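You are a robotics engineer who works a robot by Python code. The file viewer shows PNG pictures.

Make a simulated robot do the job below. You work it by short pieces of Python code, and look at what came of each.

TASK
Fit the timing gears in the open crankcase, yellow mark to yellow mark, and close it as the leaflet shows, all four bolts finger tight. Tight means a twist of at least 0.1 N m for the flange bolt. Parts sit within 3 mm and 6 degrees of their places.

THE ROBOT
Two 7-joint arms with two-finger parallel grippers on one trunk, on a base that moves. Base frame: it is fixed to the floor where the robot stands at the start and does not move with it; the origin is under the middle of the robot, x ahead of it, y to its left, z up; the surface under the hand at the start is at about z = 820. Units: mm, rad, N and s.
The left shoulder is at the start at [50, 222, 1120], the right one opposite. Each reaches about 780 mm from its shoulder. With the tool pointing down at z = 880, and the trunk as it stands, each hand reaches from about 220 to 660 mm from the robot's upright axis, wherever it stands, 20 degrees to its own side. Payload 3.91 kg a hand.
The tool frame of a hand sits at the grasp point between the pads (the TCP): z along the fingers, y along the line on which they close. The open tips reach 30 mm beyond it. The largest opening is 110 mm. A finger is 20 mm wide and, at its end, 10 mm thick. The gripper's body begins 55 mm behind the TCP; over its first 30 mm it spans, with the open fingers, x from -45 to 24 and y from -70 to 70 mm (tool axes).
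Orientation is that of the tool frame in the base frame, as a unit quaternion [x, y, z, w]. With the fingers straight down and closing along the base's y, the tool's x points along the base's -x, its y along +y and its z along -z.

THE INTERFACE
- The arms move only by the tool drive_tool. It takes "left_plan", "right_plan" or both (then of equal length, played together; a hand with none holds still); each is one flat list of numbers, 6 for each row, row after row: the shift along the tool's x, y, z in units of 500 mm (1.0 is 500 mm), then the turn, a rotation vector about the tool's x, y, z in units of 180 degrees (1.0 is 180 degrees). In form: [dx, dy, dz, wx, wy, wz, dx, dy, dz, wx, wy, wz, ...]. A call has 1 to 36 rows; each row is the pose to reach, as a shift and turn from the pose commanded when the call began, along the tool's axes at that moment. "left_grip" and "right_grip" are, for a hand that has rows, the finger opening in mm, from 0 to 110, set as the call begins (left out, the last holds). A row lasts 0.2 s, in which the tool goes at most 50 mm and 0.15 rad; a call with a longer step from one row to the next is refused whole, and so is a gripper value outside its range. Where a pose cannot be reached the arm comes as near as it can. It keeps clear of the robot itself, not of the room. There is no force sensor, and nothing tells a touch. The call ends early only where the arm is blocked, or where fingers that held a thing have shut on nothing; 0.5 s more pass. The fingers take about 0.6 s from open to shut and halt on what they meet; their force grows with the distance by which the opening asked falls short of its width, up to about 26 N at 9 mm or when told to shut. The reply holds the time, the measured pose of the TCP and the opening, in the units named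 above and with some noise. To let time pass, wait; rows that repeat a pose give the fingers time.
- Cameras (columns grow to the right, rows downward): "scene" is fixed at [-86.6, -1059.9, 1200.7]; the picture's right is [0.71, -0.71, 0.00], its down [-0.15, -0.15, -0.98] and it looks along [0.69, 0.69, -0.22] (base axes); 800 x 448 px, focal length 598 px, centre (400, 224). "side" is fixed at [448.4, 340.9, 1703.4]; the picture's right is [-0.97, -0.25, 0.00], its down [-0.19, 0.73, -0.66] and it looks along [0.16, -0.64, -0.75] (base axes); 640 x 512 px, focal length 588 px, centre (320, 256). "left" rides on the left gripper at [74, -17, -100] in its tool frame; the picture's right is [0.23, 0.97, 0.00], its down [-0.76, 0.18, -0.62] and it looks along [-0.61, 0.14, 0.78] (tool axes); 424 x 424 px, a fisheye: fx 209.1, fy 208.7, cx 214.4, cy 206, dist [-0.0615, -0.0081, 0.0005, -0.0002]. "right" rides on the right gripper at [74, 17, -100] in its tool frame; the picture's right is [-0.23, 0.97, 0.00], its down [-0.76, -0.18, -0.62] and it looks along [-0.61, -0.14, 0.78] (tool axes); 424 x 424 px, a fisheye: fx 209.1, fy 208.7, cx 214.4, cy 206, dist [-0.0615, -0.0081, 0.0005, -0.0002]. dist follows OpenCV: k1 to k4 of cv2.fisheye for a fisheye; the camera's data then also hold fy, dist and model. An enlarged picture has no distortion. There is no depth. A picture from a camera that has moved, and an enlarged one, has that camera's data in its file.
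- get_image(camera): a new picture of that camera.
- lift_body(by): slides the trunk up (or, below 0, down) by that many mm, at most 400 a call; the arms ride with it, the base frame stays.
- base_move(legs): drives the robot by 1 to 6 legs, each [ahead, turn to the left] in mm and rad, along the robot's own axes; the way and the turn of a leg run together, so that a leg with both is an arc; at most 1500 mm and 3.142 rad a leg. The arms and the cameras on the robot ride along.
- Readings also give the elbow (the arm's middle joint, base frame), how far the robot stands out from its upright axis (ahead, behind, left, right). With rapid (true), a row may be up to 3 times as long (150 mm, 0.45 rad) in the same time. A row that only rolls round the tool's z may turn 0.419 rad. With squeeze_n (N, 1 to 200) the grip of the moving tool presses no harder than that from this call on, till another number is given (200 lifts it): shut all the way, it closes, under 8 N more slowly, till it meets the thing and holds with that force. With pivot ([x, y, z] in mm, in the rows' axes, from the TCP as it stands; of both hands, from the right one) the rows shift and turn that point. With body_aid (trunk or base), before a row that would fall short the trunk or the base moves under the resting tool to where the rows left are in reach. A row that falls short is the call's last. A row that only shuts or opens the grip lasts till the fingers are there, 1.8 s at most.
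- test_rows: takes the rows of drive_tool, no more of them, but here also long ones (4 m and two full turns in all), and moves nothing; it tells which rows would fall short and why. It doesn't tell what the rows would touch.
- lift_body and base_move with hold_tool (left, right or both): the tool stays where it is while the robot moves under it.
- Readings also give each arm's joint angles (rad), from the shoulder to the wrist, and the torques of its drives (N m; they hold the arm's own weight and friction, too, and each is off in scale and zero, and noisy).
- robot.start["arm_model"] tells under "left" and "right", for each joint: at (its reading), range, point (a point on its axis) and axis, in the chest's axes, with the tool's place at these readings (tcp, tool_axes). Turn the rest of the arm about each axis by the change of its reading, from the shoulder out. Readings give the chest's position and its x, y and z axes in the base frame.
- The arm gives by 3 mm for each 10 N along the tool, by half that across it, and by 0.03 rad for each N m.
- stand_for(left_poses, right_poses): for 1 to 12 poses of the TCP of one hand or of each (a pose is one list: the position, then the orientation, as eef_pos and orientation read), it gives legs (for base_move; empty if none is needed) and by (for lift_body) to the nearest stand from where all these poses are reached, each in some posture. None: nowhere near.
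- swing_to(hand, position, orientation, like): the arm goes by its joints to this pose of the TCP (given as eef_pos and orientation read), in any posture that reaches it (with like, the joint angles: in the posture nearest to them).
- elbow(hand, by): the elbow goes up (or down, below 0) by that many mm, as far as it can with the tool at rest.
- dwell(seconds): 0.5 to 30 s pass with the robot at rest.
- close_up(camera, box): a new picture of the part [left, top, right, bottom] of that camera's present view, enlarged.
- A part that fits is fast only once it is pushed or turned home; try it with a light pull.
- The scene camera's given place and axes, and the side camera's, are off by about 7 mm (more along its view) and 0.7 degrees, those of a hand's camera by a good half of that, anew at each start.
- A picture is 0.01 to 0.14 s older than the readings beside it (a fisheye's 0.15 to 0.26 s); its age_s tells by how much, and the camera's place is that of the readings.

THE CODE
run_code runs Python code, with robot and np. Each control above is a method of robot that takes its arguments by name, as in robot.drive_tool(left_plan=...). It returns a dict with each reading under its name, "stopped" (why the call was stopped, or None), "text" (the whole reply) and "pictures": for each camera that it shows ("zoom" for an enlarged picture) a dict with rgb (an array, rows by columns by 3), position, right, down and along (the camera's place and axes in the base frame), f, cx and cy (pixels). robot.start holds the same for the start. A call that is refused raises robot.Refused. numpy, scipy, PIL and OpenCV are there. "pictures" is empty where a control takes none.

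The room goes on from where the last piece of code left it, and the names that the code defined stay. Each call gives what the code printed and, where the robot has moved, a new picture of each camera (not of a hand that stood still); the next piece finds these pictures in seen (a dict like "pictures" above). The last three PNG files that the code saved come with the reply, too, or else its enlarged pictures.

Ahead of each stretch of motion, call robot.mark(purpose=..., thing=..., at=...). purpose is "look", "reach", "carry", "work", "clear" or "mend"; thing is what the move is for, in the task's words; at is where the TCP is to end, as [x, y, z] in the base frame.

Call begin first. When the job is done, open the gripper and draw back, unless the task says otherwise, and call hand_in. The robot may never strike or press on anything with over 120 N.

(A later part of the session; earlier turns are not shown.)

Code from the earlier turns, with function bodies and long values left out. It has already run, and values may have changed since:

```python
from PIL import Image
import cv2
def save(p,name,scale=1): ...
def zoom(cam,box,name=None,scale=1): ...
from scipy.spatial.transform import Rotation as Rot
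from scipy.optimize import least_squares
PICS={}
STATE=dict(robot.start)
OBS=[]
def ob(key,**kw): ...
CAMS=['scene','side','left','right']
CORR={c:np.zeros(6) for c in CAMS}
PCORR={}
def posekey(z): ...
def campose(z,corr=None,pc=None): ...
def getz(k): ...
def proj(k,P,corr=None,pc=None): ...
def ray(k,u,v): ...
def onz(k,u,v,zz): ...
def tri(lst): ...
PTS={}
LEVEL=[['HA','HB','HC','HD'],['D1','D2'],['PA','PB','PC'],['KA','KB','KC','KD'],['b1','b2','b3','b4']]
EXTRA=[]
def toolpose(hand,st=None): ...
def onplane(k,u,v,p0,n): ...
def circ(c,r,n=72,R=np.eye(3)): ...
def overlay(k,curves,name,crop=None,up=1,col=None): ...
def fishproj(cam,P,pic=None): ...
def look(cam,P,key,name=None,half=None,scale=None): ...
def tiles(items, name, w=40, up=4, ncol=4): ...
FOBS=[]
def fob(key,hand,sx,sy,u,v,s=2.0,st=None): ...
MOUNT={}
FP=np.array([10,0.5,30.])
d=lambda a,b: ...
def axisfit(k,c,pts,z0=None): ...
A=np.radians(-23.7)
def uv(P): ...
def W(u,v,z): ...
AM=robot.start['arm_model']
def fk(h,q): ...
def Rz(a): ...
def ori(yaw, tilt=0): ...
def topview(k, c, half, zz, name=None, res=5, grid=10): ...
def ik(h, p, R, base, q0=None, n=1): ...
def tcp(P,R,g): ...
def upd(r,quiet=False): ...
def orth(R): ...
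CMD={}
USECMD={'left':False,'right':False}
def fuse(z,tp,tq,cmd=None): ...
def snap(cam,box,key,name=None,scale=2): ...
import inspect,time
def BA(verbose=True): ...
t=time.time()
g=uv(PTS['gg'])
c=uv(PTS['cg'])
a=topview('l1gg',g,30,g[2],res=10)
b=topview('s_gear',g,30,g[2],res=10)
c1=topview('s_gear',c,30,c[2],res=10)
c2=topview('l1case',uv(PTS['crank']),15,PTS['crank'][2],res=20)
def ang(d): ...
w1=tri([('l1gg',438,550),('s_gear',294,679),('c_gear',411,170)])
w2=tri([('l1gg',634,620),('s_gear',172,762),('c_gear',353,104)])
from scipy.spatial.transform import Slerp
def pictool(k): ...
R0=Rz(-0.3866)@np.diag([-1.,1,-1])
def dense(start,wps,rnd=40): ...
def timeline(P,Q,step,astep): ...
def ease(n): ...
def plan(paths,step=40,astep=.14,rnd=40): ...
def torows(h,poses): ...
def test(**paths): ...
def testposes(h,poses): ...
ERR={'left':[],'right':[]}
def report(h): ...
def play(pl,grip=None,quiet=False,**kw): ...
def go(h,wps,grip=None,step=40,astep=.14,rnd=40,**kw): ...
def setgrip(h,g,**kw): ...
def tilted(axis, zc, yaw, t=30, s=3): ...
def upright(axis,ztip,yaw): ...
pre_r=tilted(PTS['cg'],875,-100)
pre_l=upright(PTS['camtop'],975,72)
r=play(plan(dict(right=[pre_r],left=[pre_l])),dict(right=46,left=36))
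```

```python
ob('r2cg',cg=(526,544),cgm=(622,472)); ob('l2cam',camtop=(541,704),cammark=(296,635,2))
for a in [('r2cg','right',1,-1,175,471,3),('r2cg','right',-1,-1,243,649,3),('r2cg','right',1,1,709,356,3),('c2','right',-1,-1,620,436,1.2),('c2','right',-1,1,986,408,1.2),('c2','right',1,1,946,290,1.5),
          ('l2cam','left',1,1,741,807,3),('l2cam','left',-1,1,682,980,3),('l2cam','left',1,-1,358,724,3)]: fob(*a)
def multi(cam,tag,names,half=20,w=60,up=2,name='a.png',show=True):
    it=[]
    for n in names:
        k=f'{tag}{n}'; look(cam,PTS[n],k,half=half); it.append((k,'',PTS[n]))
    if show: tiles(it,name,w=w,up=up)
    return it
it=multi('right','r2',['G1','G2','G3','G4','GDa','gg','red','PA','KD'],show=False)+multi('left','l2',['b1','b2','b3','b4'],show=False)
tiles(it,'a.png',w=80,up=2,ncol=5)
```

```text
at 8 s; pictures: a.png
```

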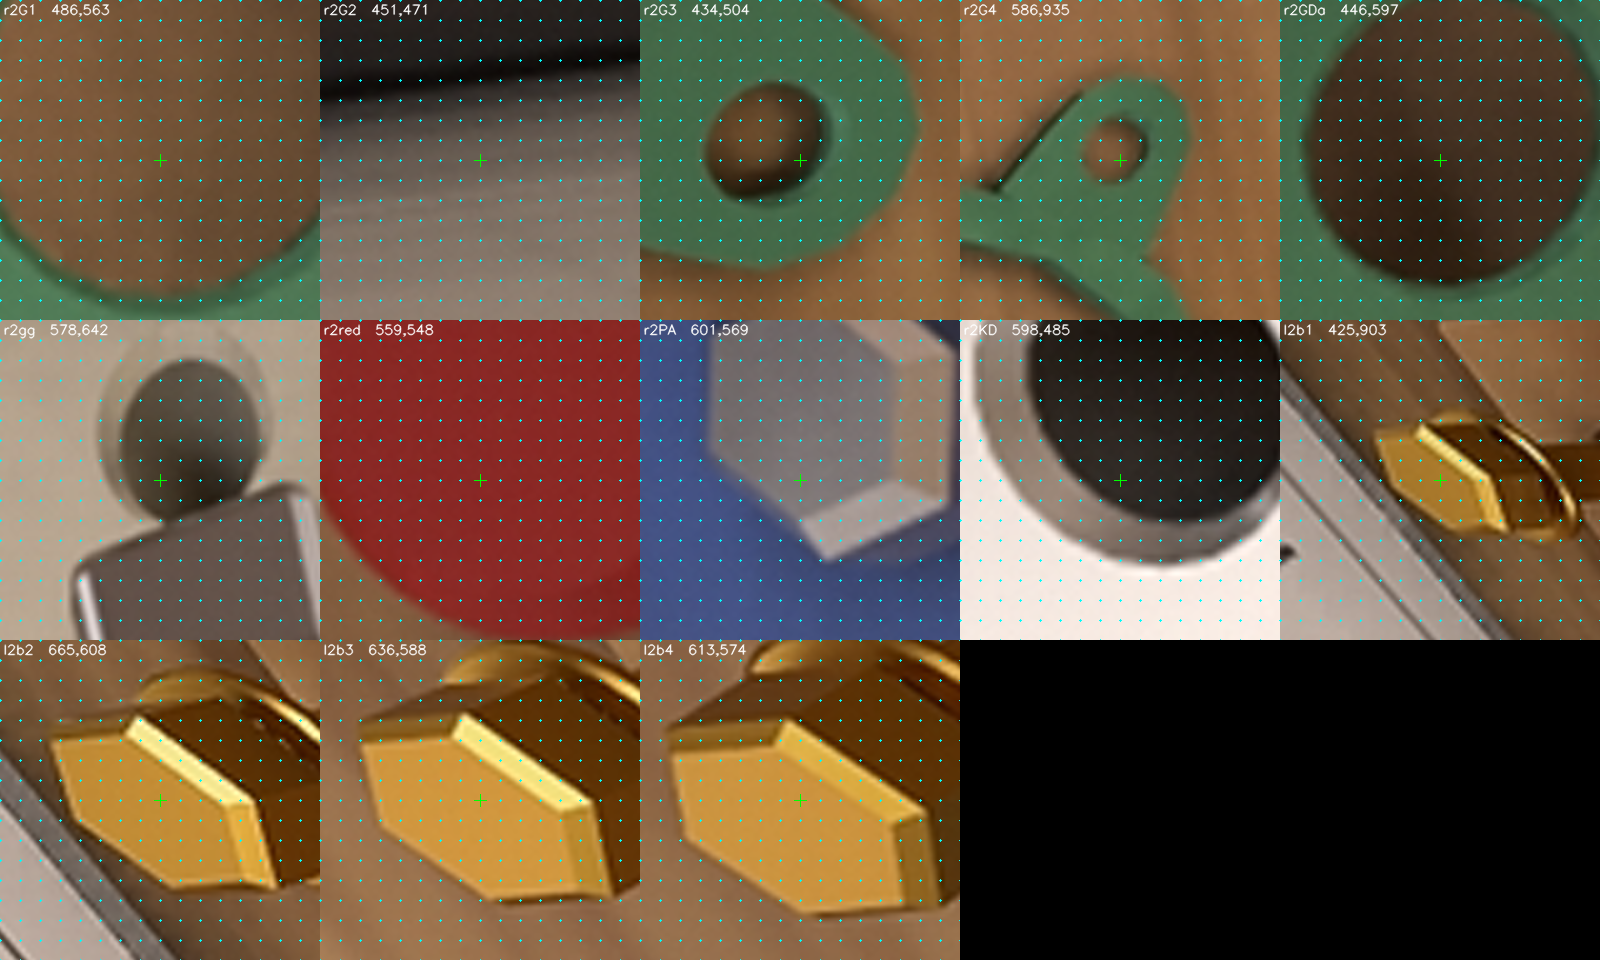

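```python
SHEET=[]
def sheet(items,name='a.png',mm=10,n=300,ncol=5):
    # items: (key,point name,P); each tile spans about +-mm round P
    SHEET.clear(); ims=[]
    for k,lab,P in items:
        z=PICS[k]; c=proj(k,P); s=z['scale']; p,R=campose(z)
        w=max(np.linalg.norm(proj(k,P+d*mm)-c) for d in np.eye(3)); up=n/(2*w)
        M=np.array([[1/(s*up),0,(c[0]-w+.5/up)/s-.5],[0,1/(s*up),(c[1]-w+.5/up)/s-.5]])
        im=cv2.warpAffine(z['rgb'],M,(n,n),flags=cv2.INTER_CUBIC|cv2.WARP_INVERSE_MAP)
        cv2.drawMarker(im,(n//2,n//2),(0,255,0),cv2.MARKER_CROSS,8,1)
        cv2.putText(im,f'{k}',(3,14),0,.45,(255,255,255),1,cv2.LINE_AA); ims.append(im); SHEET.append((k,lab,c-w,up,n,ncol))
    while len(ims)%ncol: ims.append(ims[0]*0)
    Image.fromarray(np.vstack([np.hstack(ims[i:i+ncol]) for i in range(0,len(ims),ncol)])).save(name)
def click(*xy):
    for x,y in xy:
        n,ncol=SHEET[0][4:]; k,lab,o,up,_,_=SHEET[int(y//n)*ncol+int(x//n)]
        q=o+np.array([x%n,y%n])/up; ob(k,**{lab:(q[0],q[1],max(1.5,2.2/up))})
def multi(cam,tag,names,half=28):
    it=[]
    for n in names:
        k=f'{tag}_{n}'; look(cam,PTS[n],k,half=half); it.append((k,n,PTS[n]))
    return it
it=multi('right','r2',['G1','G3','G4','GDa','gg','red','PA','KD'])+multi('left','l2',['b1','b2','b3','b4'])
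sheet(it,ncol=4)
```

```text
at 8 s; pictures: a.png
```

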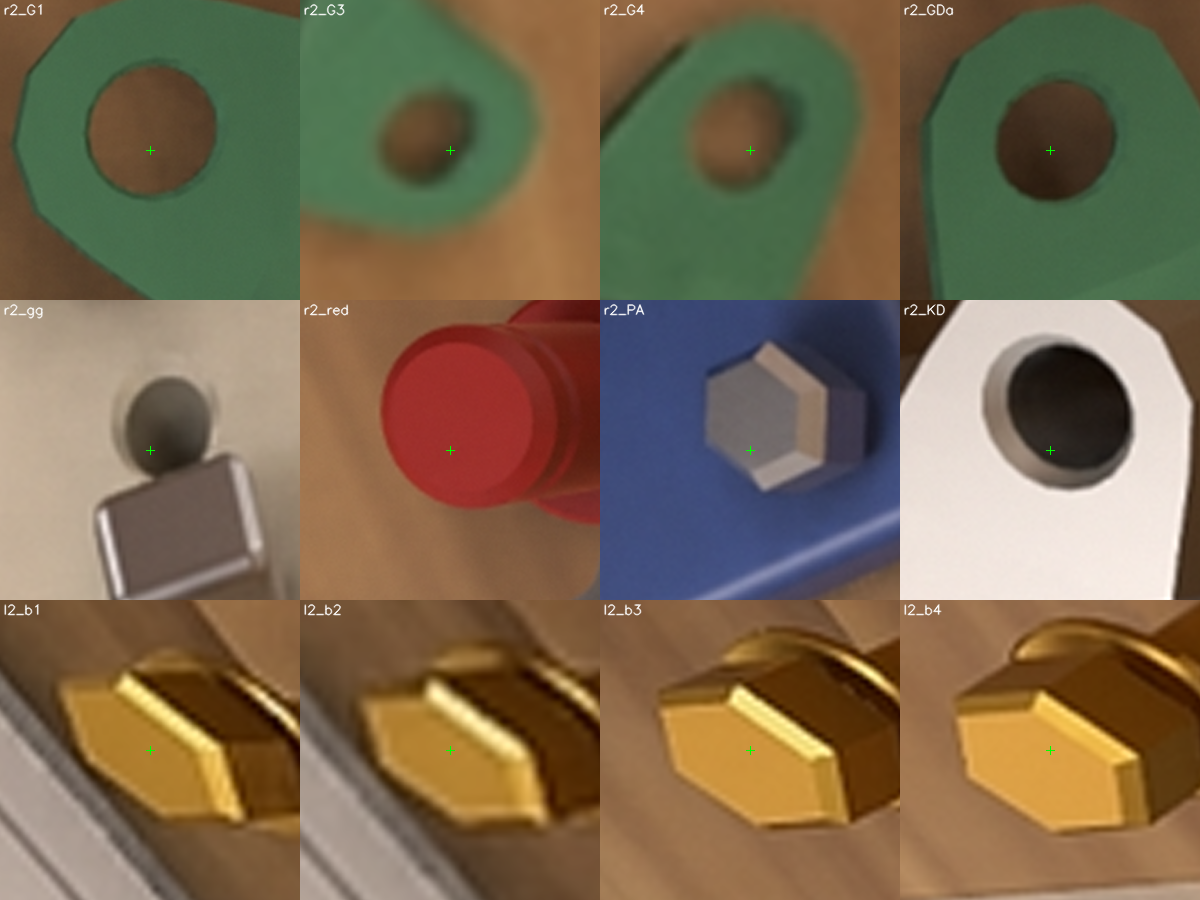

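```python
click((153,129),(429,137),(744,134),(1058,139),(166,419),(458,416),(753,417),(1058,412),(139,755),(440,761),(741,765),(1040,773))
BA(['HA','crank','cg','cgm','red','gg','camtop','cammark','b1','gov','bore'])
for k in('r2cg','l2cam'):
    h=PICS[k]['cam']; p,R=pictool(k); print(k,uv(p-CMD[h][0]),np.degrees(uv(Rot.from_matrix(R@CMD[h][1].T).as_rotvec())),uv(PICS[k]['T'][0]-CMD[h][0]))
c=uv(PTS['cg']); t1=uv(onz('r2cg',681,429,829.8)); t2=uv(onz('r2cg',392,650,829.8)); print(ang(t1-t2),(t1+t2)/2-c,np.linalg.norm(t1-t2))
print('cg hub',axisfit('c_gear',PTS['cg'],[(663,650),(893,650),(779,696)]),axisfit('c_gear',PTS['red'],[(172,750),(315,750),(244,778)]))
```

```text
scene [ 3.28  6.59 -0.08] [0.62 0.28 0.17] +- [0.84 0.91 0.85] [0.05 0.05 0.04]
side [2.99 3.27 1.81] [-0.14  0.33 -0.09] +- [1.07 1.   1.14] [0.05 0.06 0.05]
left [1.92 0.93 1.18] [-0.21  0.51  0.08] +- [0.19 0.35 0.51] [0.07 0.06 0.04]
right [ 0.68  1.2  -0.67] [0.07 0.5  0.04] +- [0.19 0.35 0.51] [0.07 0.06 0.05]
FP [ 9.8   0.98 29.89] [0.05 0.13 0.46] fres max 5.4 pc max [0.86 0.75 0.84 0.81 0.65 2.67]
HA [ 608.8  -183.47  944.49] [0.35 0.35 0.52]
b1 [765.86 117.9  878.89] [0.52 0.43 0.61]
bore [560.16 -63.15 883.41] [0.4  0.57 0.99]
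cammark [542.51 204.34 892.  ] [0.45 0.44 0.7 ]
camtop [505.29 197.55 937.63] [0.4  0.42 0.62]
cg [ 750.22 -259.54  840.68] [0.4  0.36 0.54]
cgm [ 763.19 -255.81  840.96] [0.41 0.36 0.54]
crank [ 526.53 -113.62 1024.38] [0.31 0.3  0.53]
gg [773.51 -88.85 831.11] [0.43 0.39 0.57]
gov [ 554.59 -148.14  949.21] [0.32 0.33 0.56]
red [ 686.63 -236.55  845.37] [0.37 0.33 0.53]
res ('l0case', 'D2') [-3.13  2.33]
res ('l0case', 'D1') [-2.48  3.57]
res ('l0cam', 'cammark') [ 1.07 -4.46]
cost 111.7 166
r2cg [-1.48  0.7   0.38] [-0.06  0.17  0.12] [-0.49  1.14 -0.16]
l2cam [ 0.33 -0.4  -0.16] [-0.03  0.23  0.09] [-0.43 -0.63  0.68]
16.06756932240674 [  0.08   0.01 -10.88] 43.74025783213911
cg hub [831.84  14.49   0.03] [819.59   9.04   0.27]
at 8 s; pictures: none, as the robot has not moved
```

```python
for k,h,sx,sy,u,v,tp,tR,w,s in FOBS:
    Pn=tp+tR@[sx*FP[0],sy*(w/2+FP[1]),FP[2]]; print(k,sx,sy,proj(k,Pn,CORR,{})-(u,v))
for k,v in PCORR.items(): print(k[:4],v[:3],v[3:]*1000)
p,R=pictool('r2cg')
for sx,sy,u,v in[(-1,-1,620,436),(-1,1,986,408),(1,1,946,290)]: print(proj('c2',p+R@[sx*FP[0],sy*(45.9/2+FP[1]),FP[2]])-(u,v))
```

```text
r0f1 1 1 [0.08 0.47]
r0f1 -1 1 [-1.37 -0.78]
r0f-1 1 -1 [1.24 0.65]
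r0f-1 -1 -1 [0.03 0.26]
l0f1 1 1 [-0.43  1.22]
l0f1 -1 1 [-1.1  -0.08]
l0f-1 1 -1 [-0.99  0.44]
l0f-1 -1 -1 [-0.55  2.66]
c_lhand -1 1 [ 3.62 -5.29]
c_lhand 1 1 [ 3.89 -6.48]
c_lhand 1 -1 [ 5.02 -5.81]
c_hand2 1 1 [-1.72  1.14]
c_hand2 -1 1 [-1.5  -0.86]
c_hand2 1 -1 [-0.56 -1.76]
r2cg 1 -1 [-1.09 -2.18]
r2cg -1 -1 [-0.18 -1.62]
r2cg 1 1 [ 3.15 -2.49]
c2 -1 -1 [-2.43 -2.44]
c2 -1 1 [ 1.56 -2.28]
c2 1 1 [-0.9  -4.38]
l2cam 1 1 [ 6.27 -6.01]
l2cam -1 1 [  8.71 -16.33]
l2cam 1 -1 [ 9.53 -4.43]
('left', np.float64(265.7), np.float64(-53.2), np.float64(1361.5)) [-0.05 -0.08 -0.14] [-0.11  0.04  1.23]
('right', np.float64(235.2), np.float64(-394.1), np.float64(1232.7)) [ 0.11  0.25 -0.02] [-0.13  0.31  1.82]
('left', np.float64(266.1), np.float64(-53.4), np.float64(1360.9)) [-0.47 -0.48 -0.27] [-0.56 -0.19  0.63]
('left', np.float64(404.3), np.float64(-274.1), np.float64(1359.9)) [ 0.26  0.67 -0.23] [-0.05 -0.05 -0.84]
('right', np.float64(235.4), np.float64(-394.0), np.float64(1232.9)) [0.3  0.56 0.19] [-0.64  0.18  1.1 ]
('right', np.float64(249.9), np.float64(-577.7), np.float64(1231.7)) [-0.23  0.09 -0.49] [ 0.81 -0.65  1.05]
('left', np.float64(505.5), np.float64(-90.0), np.float64(1105.9)) [-0.78 -0.24  0.84] [0.35 0.29 0.63]
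('right', np.float64(598.8), np.float64(-544.5), np.float64(1029.5)) [-0.86  0.75 -0.32] [-0.72  0.48 -2.67]
[-9.33  1.66]
[-5.03  1.63]
[-7.58 -0.63]
at 8 s; pictures: none, as the robot has not moved
```

```python
for i,f in enumerate(FOBS):
    if f[0] in('r2cg','c2','l2cam'): FOBS[i]=f[:6]+PICS['r2cg' if f[1]=='right' else 'l2cam']['T']+((46. if f[1]=='right' else 36.),f[9])
def fob(key,hand,sx,sy,u,v,s=2.0,T=None,w=None):
    T=T or PICS[key]['T']; FOBS.append((key,hand,sx,sy,u,v,T[0],T[1],w or STATE[hand+'_gripper_width'],s))
BA(['HA','crank','cg','cgm','red','gg','camtop','cammark','b1','gov','bore'])
def cmpT(k):
    h=PICS[k]['cam']; p,R=pictool(k); print(k,'pic-cmd',uv(p-CMD[h][0]),np.degrees(uv(Rot.from_matrix(R@CMD[h][1].T).as_rotvec())),'read-cmd',uv(PICS[k]['T'][0]-CMD[h][0]))
cmpT('r2cg');cmpT('l2cam')
for k,h,sx,sy,u,v,tp,tR,w,s in FOBS[8:]:
    Pn=tp+tR@[sx*FP[0],sy*(w/2+FP[1]),FP[2]]; print(k,sx,sy,proj(k,Pn,CORR,{})-(u,v))
c=uv(PTS['cg']); t1=uv(onz('r2cg',681,429,829.8)); t2=uv(onz('r2cg',392,650,829.8)); print(ang(t1-t2))
print('cg hub',axisfit('c_gear',PTS['cg'],[(663,650),(893,650),(779,696)]),axisfit('c_gear',PTS['red'],[(172,750),(315,750),(244,778)]))
```

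```text
scene [ 3.84  7.1  -0.08] [0.63 0.25 0.2 ] +- [0.83 0.91 0.84] [0.05 0.05 0.04]
side [3.36 2.91 1.69] [-0.18  0.3  -0.1 ] +- [1.06 1.   1.12] [0.05 0.06 0.05]
left [1.72 0.96 1.39] [-0.21  0.56  0.08] +- [0.18 0.35 0.5 ] [0.07 0.06 0.04]
right [ 0.64  1.27 -0.42] [0.1  0.51 0.03] +- [0.19 0.35 0.49] [0.07 0.06 0.05]
FP [ 9.81  0.88 29.85] [0.05 0.12 0.46] fres max 3.2 pc max [0.83 0.56 0.76 0.83 0.51 3.18]
HA [ 608.8  -183.21  944.23] [0.34 0.34 0.51]
b1 [765.73 118.29 878.67] [0.51 0.41 0.6 ]
bore [560.06 -62.84 883.26] [0.39 0.56 0.99]
cammark [542.31 204.61 891.9 ] [0.44 0.42 0.7 ]
camtop [505.11 197.78 937.56] [0.39 0.4  0.61]
cg [ 750.27 -259.21  840.2 ] [0.39 0.35 0.53]
cgm [ 763.25 -255.47  840.47] [0.39 0.35 0.54]
crank [ 526.52 -113.44 1024.16] [0.3  0.3  0.53]
gg [773.47 -88.44 830.74] [0.42 0.38 0.56]
gov [ 554.58 -147.91  948.93] [0.32 0.32 0.55]
red [ 686.65 -236.25  844.93] [0.36 0.32 0.52]
res ('l0case', 'D2') [-3.15  2.23]
res ('l0case', 'D1') [-2.54  3.59]
res ('l0cam', 'cammark') [ 1.14 -4.48]
cost 94.7 166
r2cg pic-cmd [-1.38  1.02  0.21] [-0.05  0.18  0.15] read-cmd [-0.49  1.14 -0.16]
l2cam pic-cmd [ 0.11 -0.34 -0.03] [-0.02  0.23  0.1 ] read-cmd [-0.43 -0.63  0.68]
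c_lhand -1 1 [ 4.65 -5.08]
c_lhand 1 1 [ 4.88 -6.23]
c_lhand 1 -1 [ 4.92 -6.05]
c_hand2 1 1 [-1.95 -0.87]
c_hand2 -1 1 [-1.62 -2.89]
c_hand2 1 -1 [-2.49 -4.86]
r2cg 1 -1 [-0.51 -0.69]
r2cg -1 -1 [-0.1  -0.55]
r2cg 1 1 [1.29 0.55]
c2 -1 -1 [-2.86  0.41]
c2 -1 1 [0.77 0.68]
c2 1 1 [-1.49 -1.57]
l2cam 1 1 [1.17 0.62]
l2cam -1 1 [ 3.67 -9.6 ]
l2cam 1 -1 [-1.57  1.03]
16.098519160628534
cg hub [831.35  14.49   0.04] [819.14   9.04   0.26]
at 8 s; pictures: none, as the robot has not moved
```

```python
def fixcmd(h,d,r=(0,0,0)):
    p,R=CMD[h]; CMD[h]=(p+W(*d),Rot.from_rotvec(np.radians(W(*r))).as_matrix()@R)
fixcmd('right',(-.9,1.05,0),(-.05,.17,.1)); fixcmd('left',(-.15,-.5,.3),(-.02,.2,.1))
USECMD.update(left=True,right=True)
g=tilted(PTS['cg'],832.5,-100)
robot.mark(purpose='reach',thing='crank timing gear',at=g[0].tolist())
go('right',[g],step=20)
look('right',PTS['cg'],'r3cg',half=60)
setgrip('right',0)
look('right',PTS['cg'],'r4cg','a.png',half=60); look('scene',PTS['cg']+[0,0,10],'c4','b.png'); save(PICS['r3cg'],'c.png',2.5)
```

```text
t: 9.1
left_eef_pos: [540.8, -23.3, 1005.1]
left_orientation: [-0.409, 0.913, 0.001, -0.001]
left_gripper_width: 35.4
left_joint angles: [2.161, 1.154, -1.895, 2.361, 1.894, -1.566, 2.396]
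left_joint torques: [4.87, -3.76, 5.42, -1.83, 0.11, 0.0, 0.16]
left_elbow: [519.8, 264.7, 1189.9]
right_eef_pos: [577.3, -547.3, 868.4]
right_orientation: [0.851, 0.456, 0.228, -0.122]
right_gripper_width: 45.9
right_joint angles: [-1.159, 2.496, 0.499, 1.36, 2.861, -0.764, 1.627]
right_joint torques: [15.88, 3.71, 3.89, -1.33, 0.24, -0.03, 0.02]
right_elbow: [288.9, -594.1, 1202.6]
right hand out of reach, approached as far as the arm can: row 4 (row 4: joint 1, 5 at its end (1 is at the shoulder); short by 6.0 mm and 0.0 rad)
right joints allow a turn about the tool's z of: [1.222, -4.538]
trunk travel left (down, up): [-362.0, 121.0]
robot x, y, heading: [179.4, -123.7, -0.387]
stands out: [582.0, 293.0, 549.0, 464.0]
chest position: [179.6, -125.0, 1118.7]
chest axes: [[0.9263, -0.3768, 0.0001], [0.3768, 0.9263, 0.0], [-0.0001, 0.0, 1.0]]
right t 9.1 at [ 748.6 -269.1  868.4] err [-0.02 -0.52  5.02] [-0.01 -0.01  0.06] w 45.9 
   q [-1.16  2.5   0.5   1.36  2.86 -0.76  1.63] tau [15.88  3.71  3.89 -1.33  0.24 -0.03  0.02]
right t 10.1 at [ 748.11 -269.97  869.3 ] err [-0.51 -1.39  5.92] [-0.01 -0.19  0.12] w 27.6 
   q [-1.16  2.5   0.5   1.36  2.86 -0.76  1.63] tau [14.95  3.19  3.79 -2.    0.25  0.1  -0.03]
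at 10 s; pictures: scene, right, side, a.png, b.png, c.png
```

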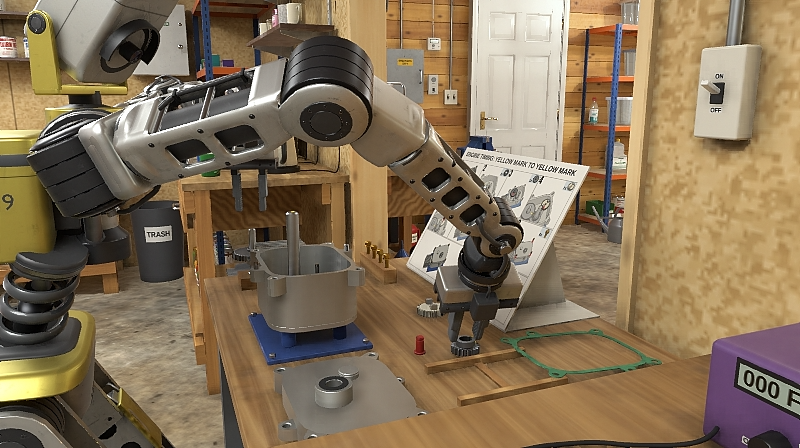

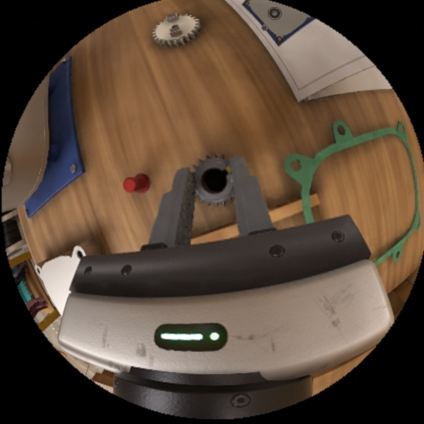

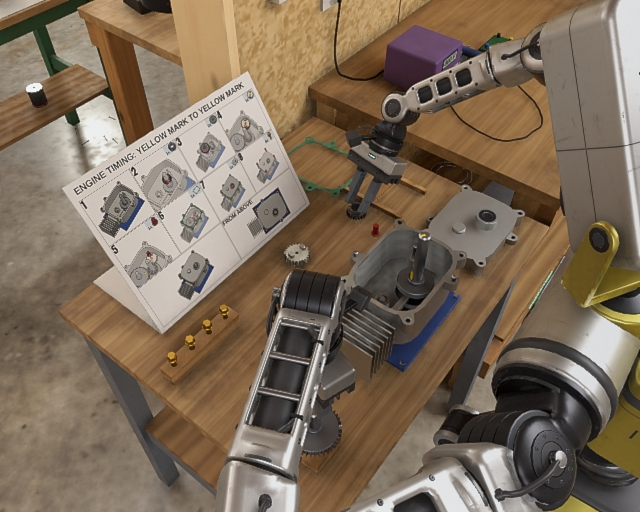

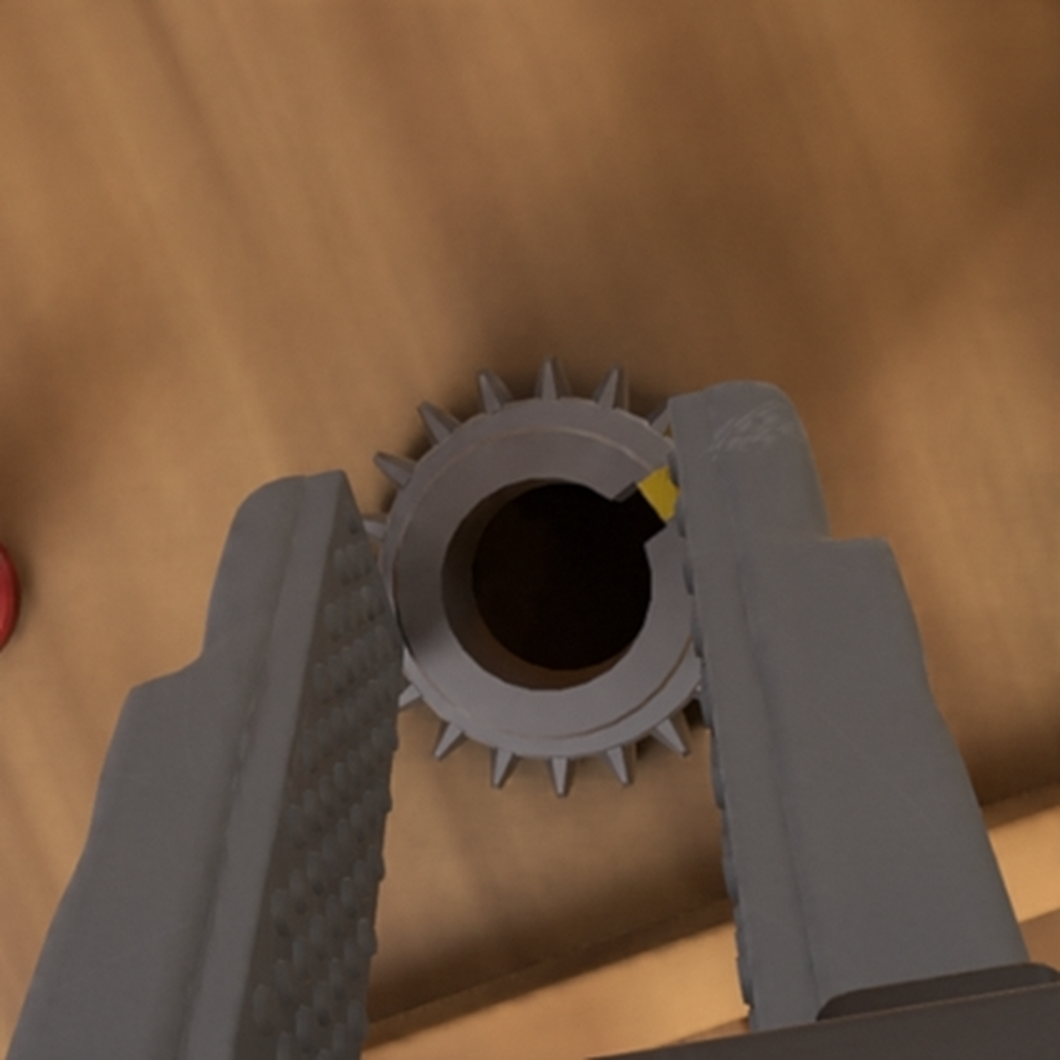

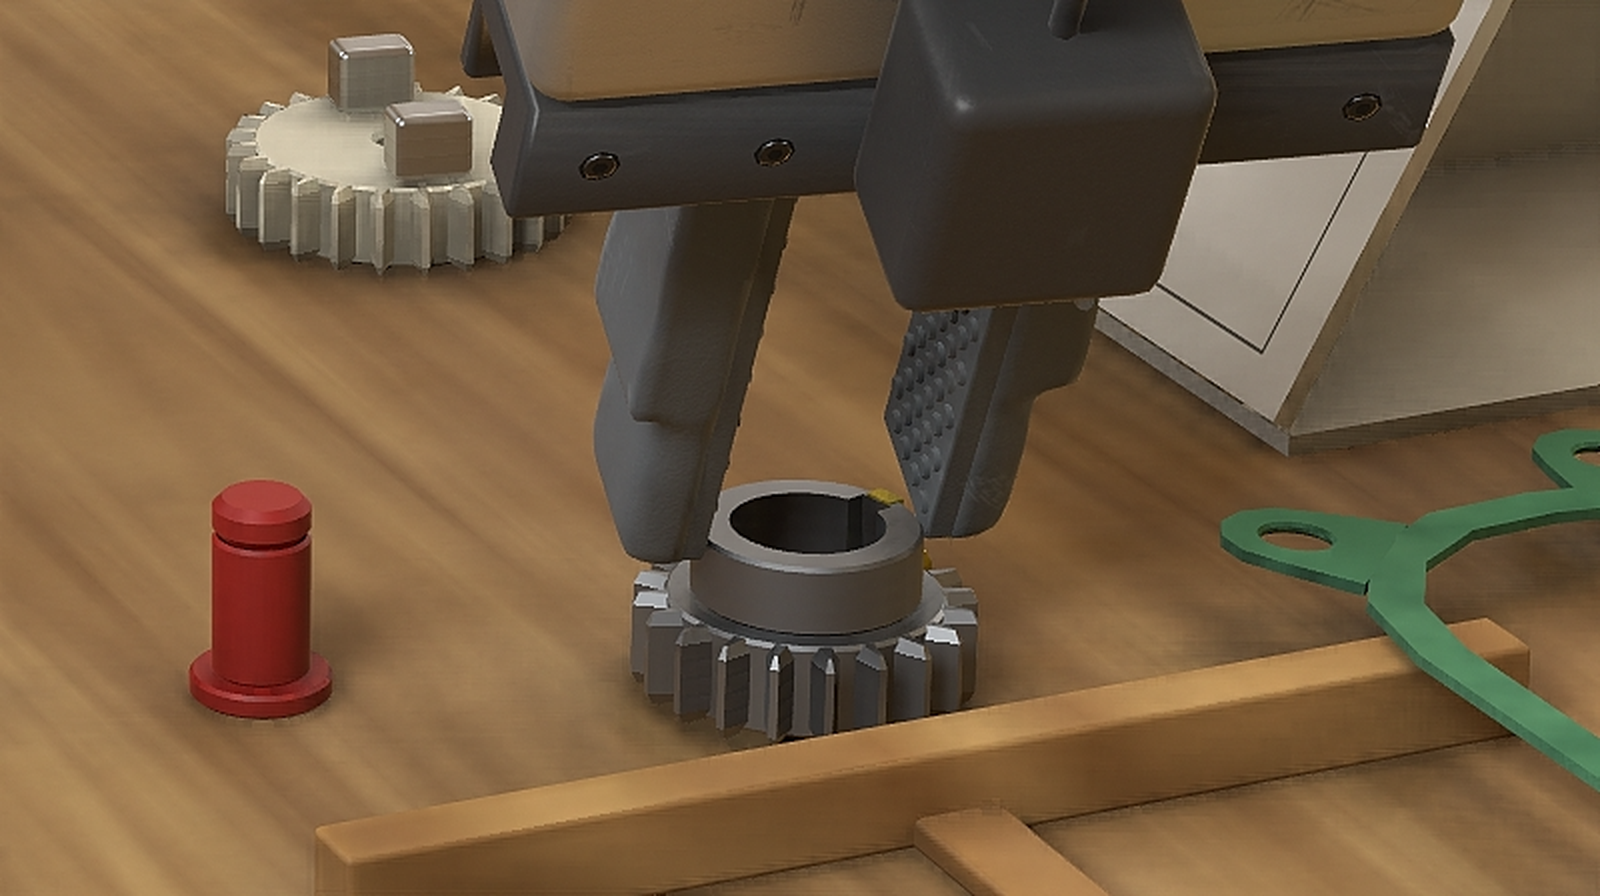

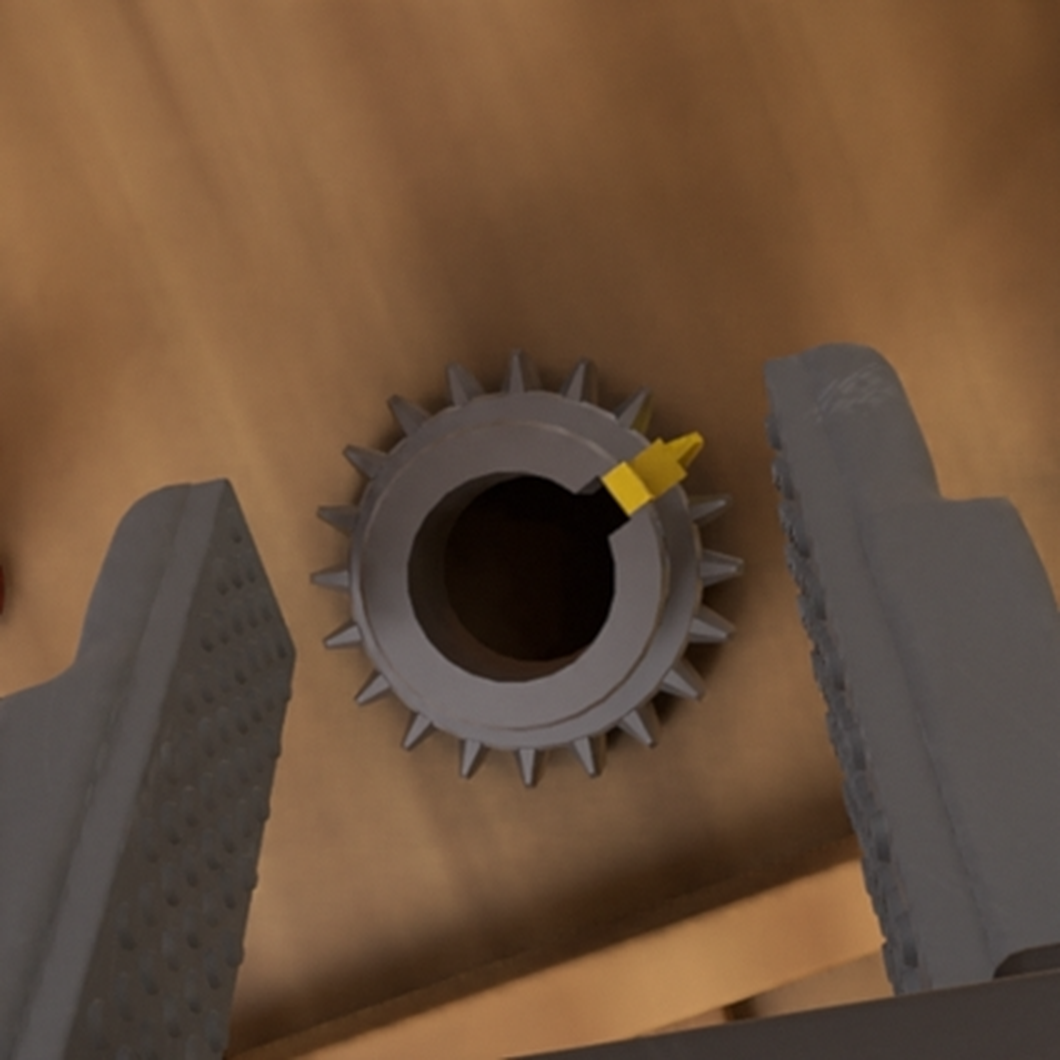

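```python
fixcmd('right',(-.2,-.7,5.7))
def basepose(): 
    c=np.array(STATE['chest position']); return (179.8,-125.3,-0.3864,c[2])
def ik2(h,p,R,q0,base=None,pw=5):
    base=base or basepose()
    Rb=Rz(base[2]); pl=Rb.T@(p-[base[0],base[1],base[3]]); Rl=Rb.T@R
    rg=np.array(AM[h]['range']); mid=rg.mean(1); hw=(rg[:,1]-rg[:,0])/2
    def f(q):
        a,b,_,_=fk(h,q)
        return np.r_[(a-pl),300*cv2.Rodrigues(b@Rl.T)[0].ravel(),3*((q-mid)/hw)**pw]
    s=least_squares(f,np.clip(q0,rg[:,0]+.01,rg[:,1]-.01),bounds=(rg[:,0],rg[:,1]),max_nfev=300)
    el=Rb@fk(h,s.x)[2][3]+[base[0],base[1],base[3]]
    return s.x,round(np.linalg.norm(s.fun[:6]),1),uv(el).round()
for dz in (0,-40):
  q=np.array(STATE['right_joint angles']); b=basepose(); b=b[:3]+(b[3]+dz,)
  for n,T in [('grasp',g),('up',tilted(PTS['cg'],950,-100)),('over',tilted(PTS['crank'],1055,-60)),('mid',tilted(PTS['crank'],990,-60)),('in',tilted(PTS['crank'],931,-60))]:
    q,e,el=ik2('right',*T,q,b); print(dz,n,q,e,el)
print(robot.test_rows(right_plan=torows('right',[g]))['text'])
```

```text
0 grasp [-1.15  2.5   0.49  1.39  2.86 -0.73  1.63] 4.5 [ 505. -428. 1202.]
0 up [-1.03  2.34  0.79  1.41  2.51 -1.03  1.96] 0.1 [ 471. -461. 1219.]
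0 over [-0.84  2.34  1.18  2.04  2.53 -1.21  2.1 ] 0.0 [ 445. -460. 1260.]
0 mid [-0.88  2.36  1.02  2.12  2.44 -1.03  2.04] 0.0 [ 455. -456. 1252.]
0 in [-0.96  2.4   0.89  2.15  2.36 -0.86  1.99] 0.1 [ 472. -447. 1241.]
-40 grasp [-1.15  2.39  0.68  1.4   2.6  -0.85  1.83] 0.1 [ 489. -451. 1157.]
-40 up [-0.99  2.34  0.85  1.39  2.49 -1.13  2.02] 0.1 [ 465. -462. 1188.]
-40 over [-0.82  2.35  1.28  1.97  2.57 -1.32  2.14] 0.0 [ 443. -458. 1225.]
-40 mid [-0.85  2.34  1.12  2.08  2.5  -1.14  2.07] 0.0 [ 448. -459. 1217.]
-40 in [-0.9   2.37  0.97  2.14  2.42 -0.97  2.02] 0.0 [ 460. -454. 1209.]
right hand would fall short: row 1 (row 1: joint 1, 5 at its end (1 is at the shoulder); short by 4.0 mm and 0.0 rad; another posture of the arm reaches the last pose; with body_aid the robot looks for a place from which the rows are in reach)
at 10 s; pictures: scene, side
```

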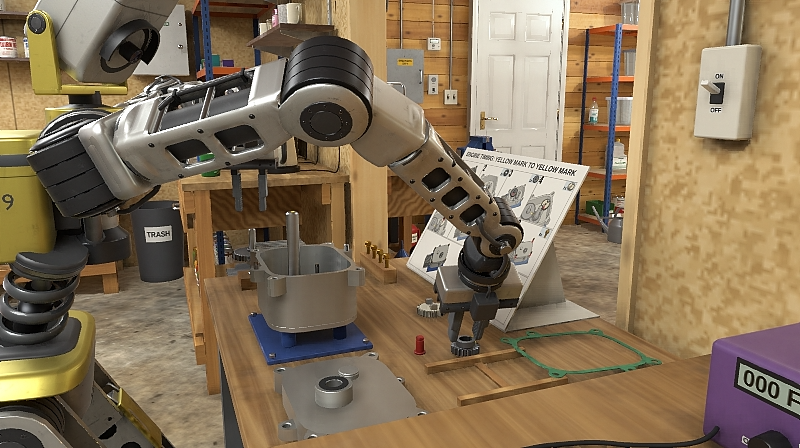

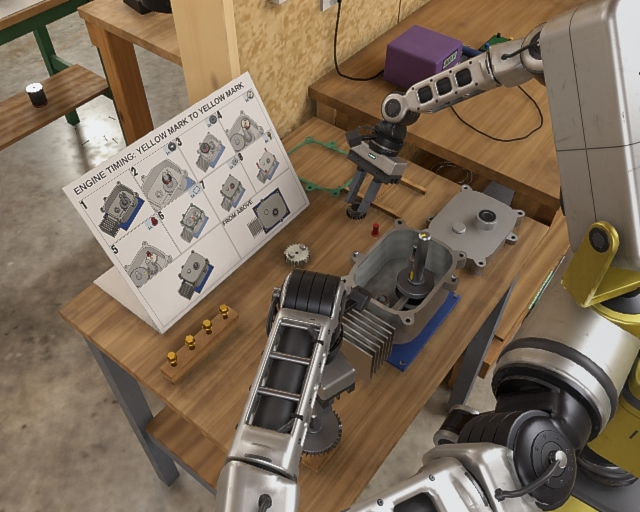

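```python
robot.mark(purpose='mend',thing='crank timing gear',at=g[0].tolist())
setgrip('right',36)
r=upd(robot.lift_body(by=-6)); print(r['text'])
for h in CMD: fixcmd(h,(0,0,-6)); report(h)
look('scene',PTS['cg']+[0,0,10],'c5','b.png'); look('right',PTS['cg'],'r5cg','a.png',half=60);
```

```text
right t 10.7 at [ 748.11 -269.97  869.3 ] err [-0.31 -0.69  0.22] [-0.14  0.01  0.27] w 36.2 
   q [-1.16  2.5   0.5   1.36  2.86 -0.76  1.63] tau [15.47  3.29  4.15 -1.72  0.29 -0.07 -0.02]
t: 11.6
left_eef_pos: [541.3, -23.9, 998.8]
left_orientation: [-0.409, 0.913, 0.001, -0.001]
left_gripper_width: 35.4
left_joint angles: [2.136, 1.157, -1.869, 2.361, 1.887, -1.574, 2.4]
left_joint torques: [4.07, -3.49, 4.85, -1.13, -0.08, 0.2, 0.14]
left_elbow: [522.0, 261.2, 1180.4]
right_eef_pos: [577.8, -548.2, 865.0]
right_orientation: [0.851, 0.457, 0.227, -0.122]
right_gripper_width: 36.2
right_joint angles: [-1.161, 2.496, 0.501, 1.363, 2.857, -0.759, 1.627]
right_joint torques: [15.4, 3.86, 4.28, -2.17, 0.29, 0.0, -0.1]
right_elbow: [290.4, -597.0, 1192.2]
trunk travel left (down, up): [-356.0, 127.0]
robot x, y, heading: [179.4, -123.7, -0.387]
stands out: [581.0, 293.0, 549.0, 464.0]
chest position: [179.8, -124.0, 1113.8]
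chest axes: [[0.9263, -0.3768, 0.0], [0.3768, 0.9263, 0.0], [0.0, 0.0, 1.0]]
left t 11.6 at [505.25 195.69 998.8 ] err [-0.52 -0.9  -0.5 ] [ 0.01 -0.04 -0.14] w 35.4 
   q [ 2.14  1.16 -1.87  2.36  1.89 -1.57  2.4 ] tau [ 4.07 -3.49  4.85 -1.13 -0.08  0.2   0.14]
right t 11.6 at [ 749.42 -269.72  865.  ] err [ 1.   -0.44  1.92] [-0.12  0.03  0.18] w 36.2 
   q [-1.16  2.5   0.5   1.36  2.86 -0.76  1.63] tau [15.4   3.86  4.28 -2.17  0.29  0.   -0.1 ]
at 12 s; pictures: scene, right, left, side, b.png, a.png
```

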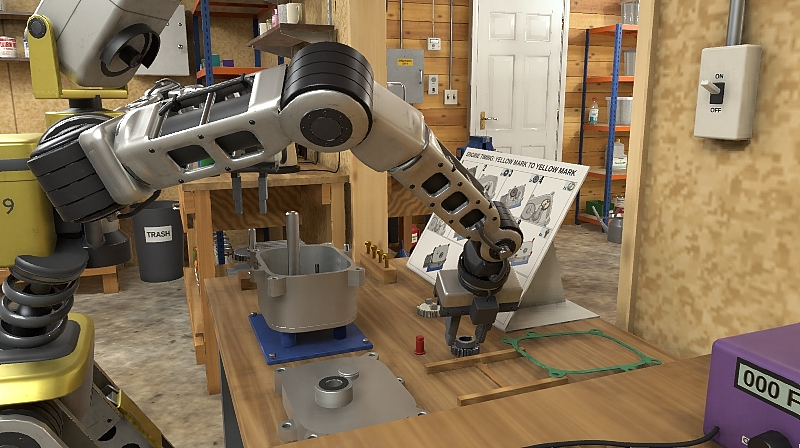

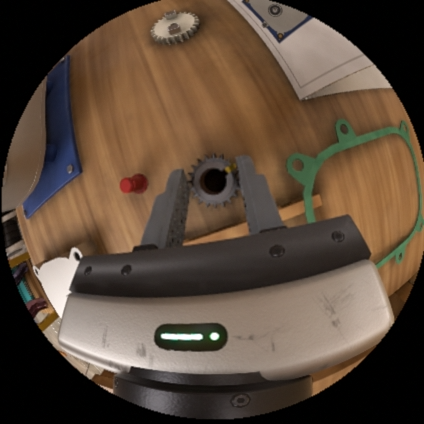

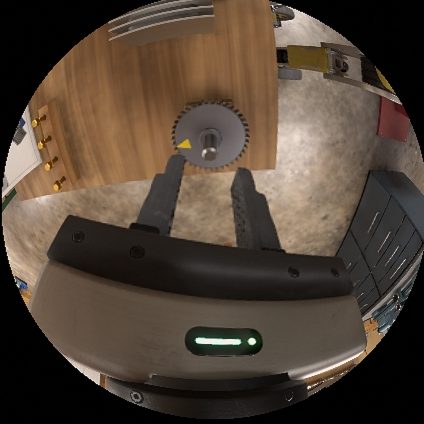

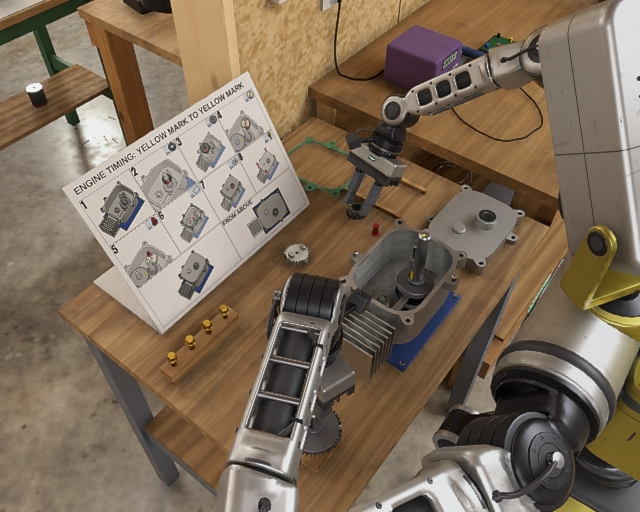

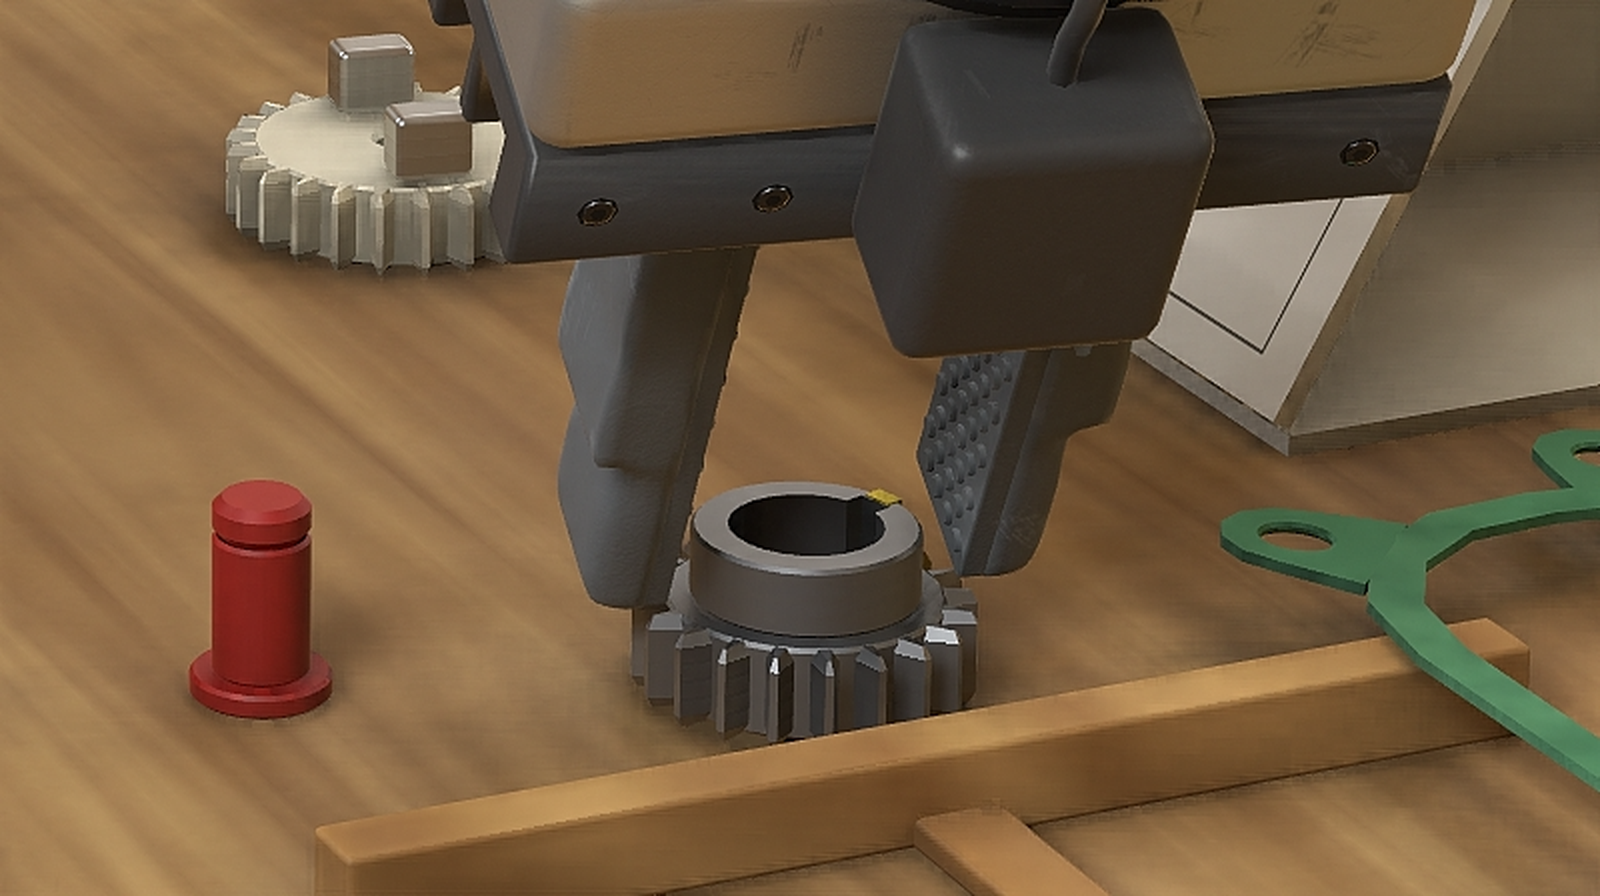

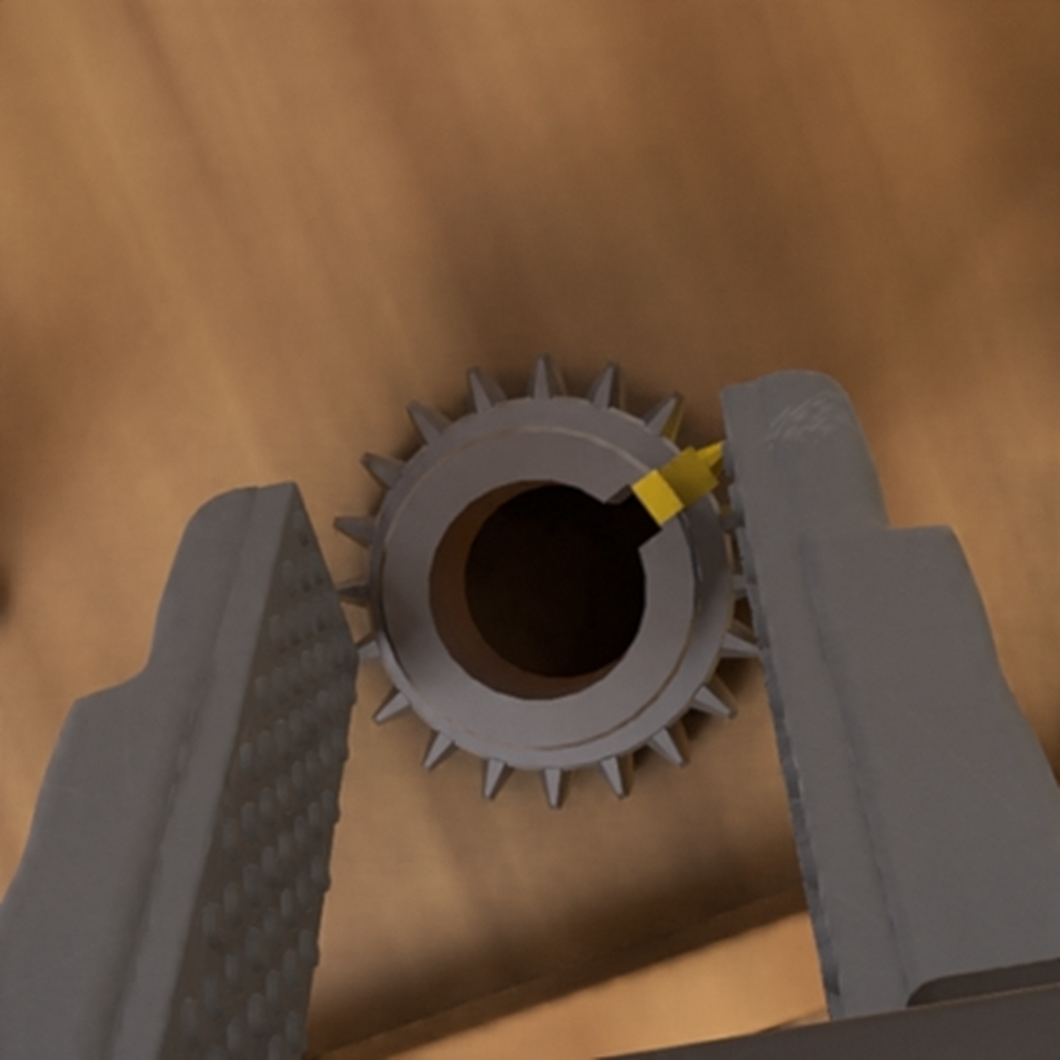

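```python
from scipy.ndimage import map_coordinates, gaussian_filter
def fitcirc(k,c,r,tol=1.5,pol=0,arcs=None,R=np.eye(3),fixr=False,chan=None,ret=False):
    # circle edge in the plane through c; pol=+1: brighter outside; arcs: degrees in the table frame
    z=getz(k); im=z['rgb'].astype(float); im=im.mean(2) if chan is None else im@np.array(chan,float); im=gaussian_filter(im,.6); c=np.array(c,float)
    a=np.radians(np.concatenate([np.arange(x,y,3.) for x,y in (arcs or [(0,360)])]))+A
    d2=np.stack([np.cos(a),np.sin(a)],1); d=d2@R[:,:2].T
    for t in (tol,min(tol,.6),min(tol,.4)):
        s=np.linspace(-t,t,61); P=c+d[:,None,:]*(r+s)[None,:,None]; m=proj(k,P)/z['scale']-.5
        I=map_coordinates(im,[m[...,1],m[...,0]],order=3,mode='nearest'); G=np.gradient(I,axis=1); G=np.abs(G) if pol==0 else G*pol
        j=G.argmax(1); ok=(j>0)&(j<60); E=d2*(r+s[j])[:,None]
        f=lambda x:(np.linalg.norm(E[ok]-x[:2],axis=1)-(r if fixr else x[2]))
        o=least_squares(f,[0,0,r],loss='soft_l1',f_scale=.1); o=least_squares(f,o.x,loss='cauchy',f_scale=.08)
        c=c+R[:,:2]@o.x[:2]; r=r if fixr else o.x[2]
    inl=(np.abs(o.fun)<.12).sum()/len(a)
    return c,r,round(inl,2)
def rescale(k,c,r,rtrue):
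    p,_=campose(getz(k)); return p+(c-p)*rtrue/r
def intool(k,P): p,R=pictool(k); return (np.asarray(P)-p)@R
for k in('r2cg','c_gear','s_gear'):
    c,r_,q=fitcirc(k,PTS['cg'],9.8,pol=1); print(k,uv(c),r_,q)
robot.mark(purpose='reach',thing='crank timing gear',at=CMD['right'][0].tolist())
setgrip('right',0)
look('right',PTS['cg'],'r6cg','a.png',half=45); look('scene',PTS['cg']+[0,0,10],'c6','b.png')
c,r_,q=fitcirc('r6cg',PTS['cg'],9.8,pol=1); print(uv(c),r_,q,intool('r6cg',c))
```

```text
r2cg [ 750.21 -259.25  840.2 ] 9.731075285481563 0.91
c_gear [ 750.08 -259.71  840.2 ] 9.811729986296577 0.8
s_gear [ 750.1  -259.15  840.2 ] 9.731424561201026 0.92
right t 12.1 at [ 749.47 -269.59  865.1 ] err [ 1.05 -0.31  2.02] [-0.12  0.03  0.18] w 27.6 
   q [-1.16  2.5   0.5   1.36  2.86 -0.76  1.63] tau [15.47  2.43  4.16 -1.8   0.2   0.14 -0.05]
[ 750.24 -260.22  840.2 ] 9.80915225908169 0.94 [-3.17 -0.04 24.98]
at 12 s; pictures: scene, right, side, a.png, b.png
```

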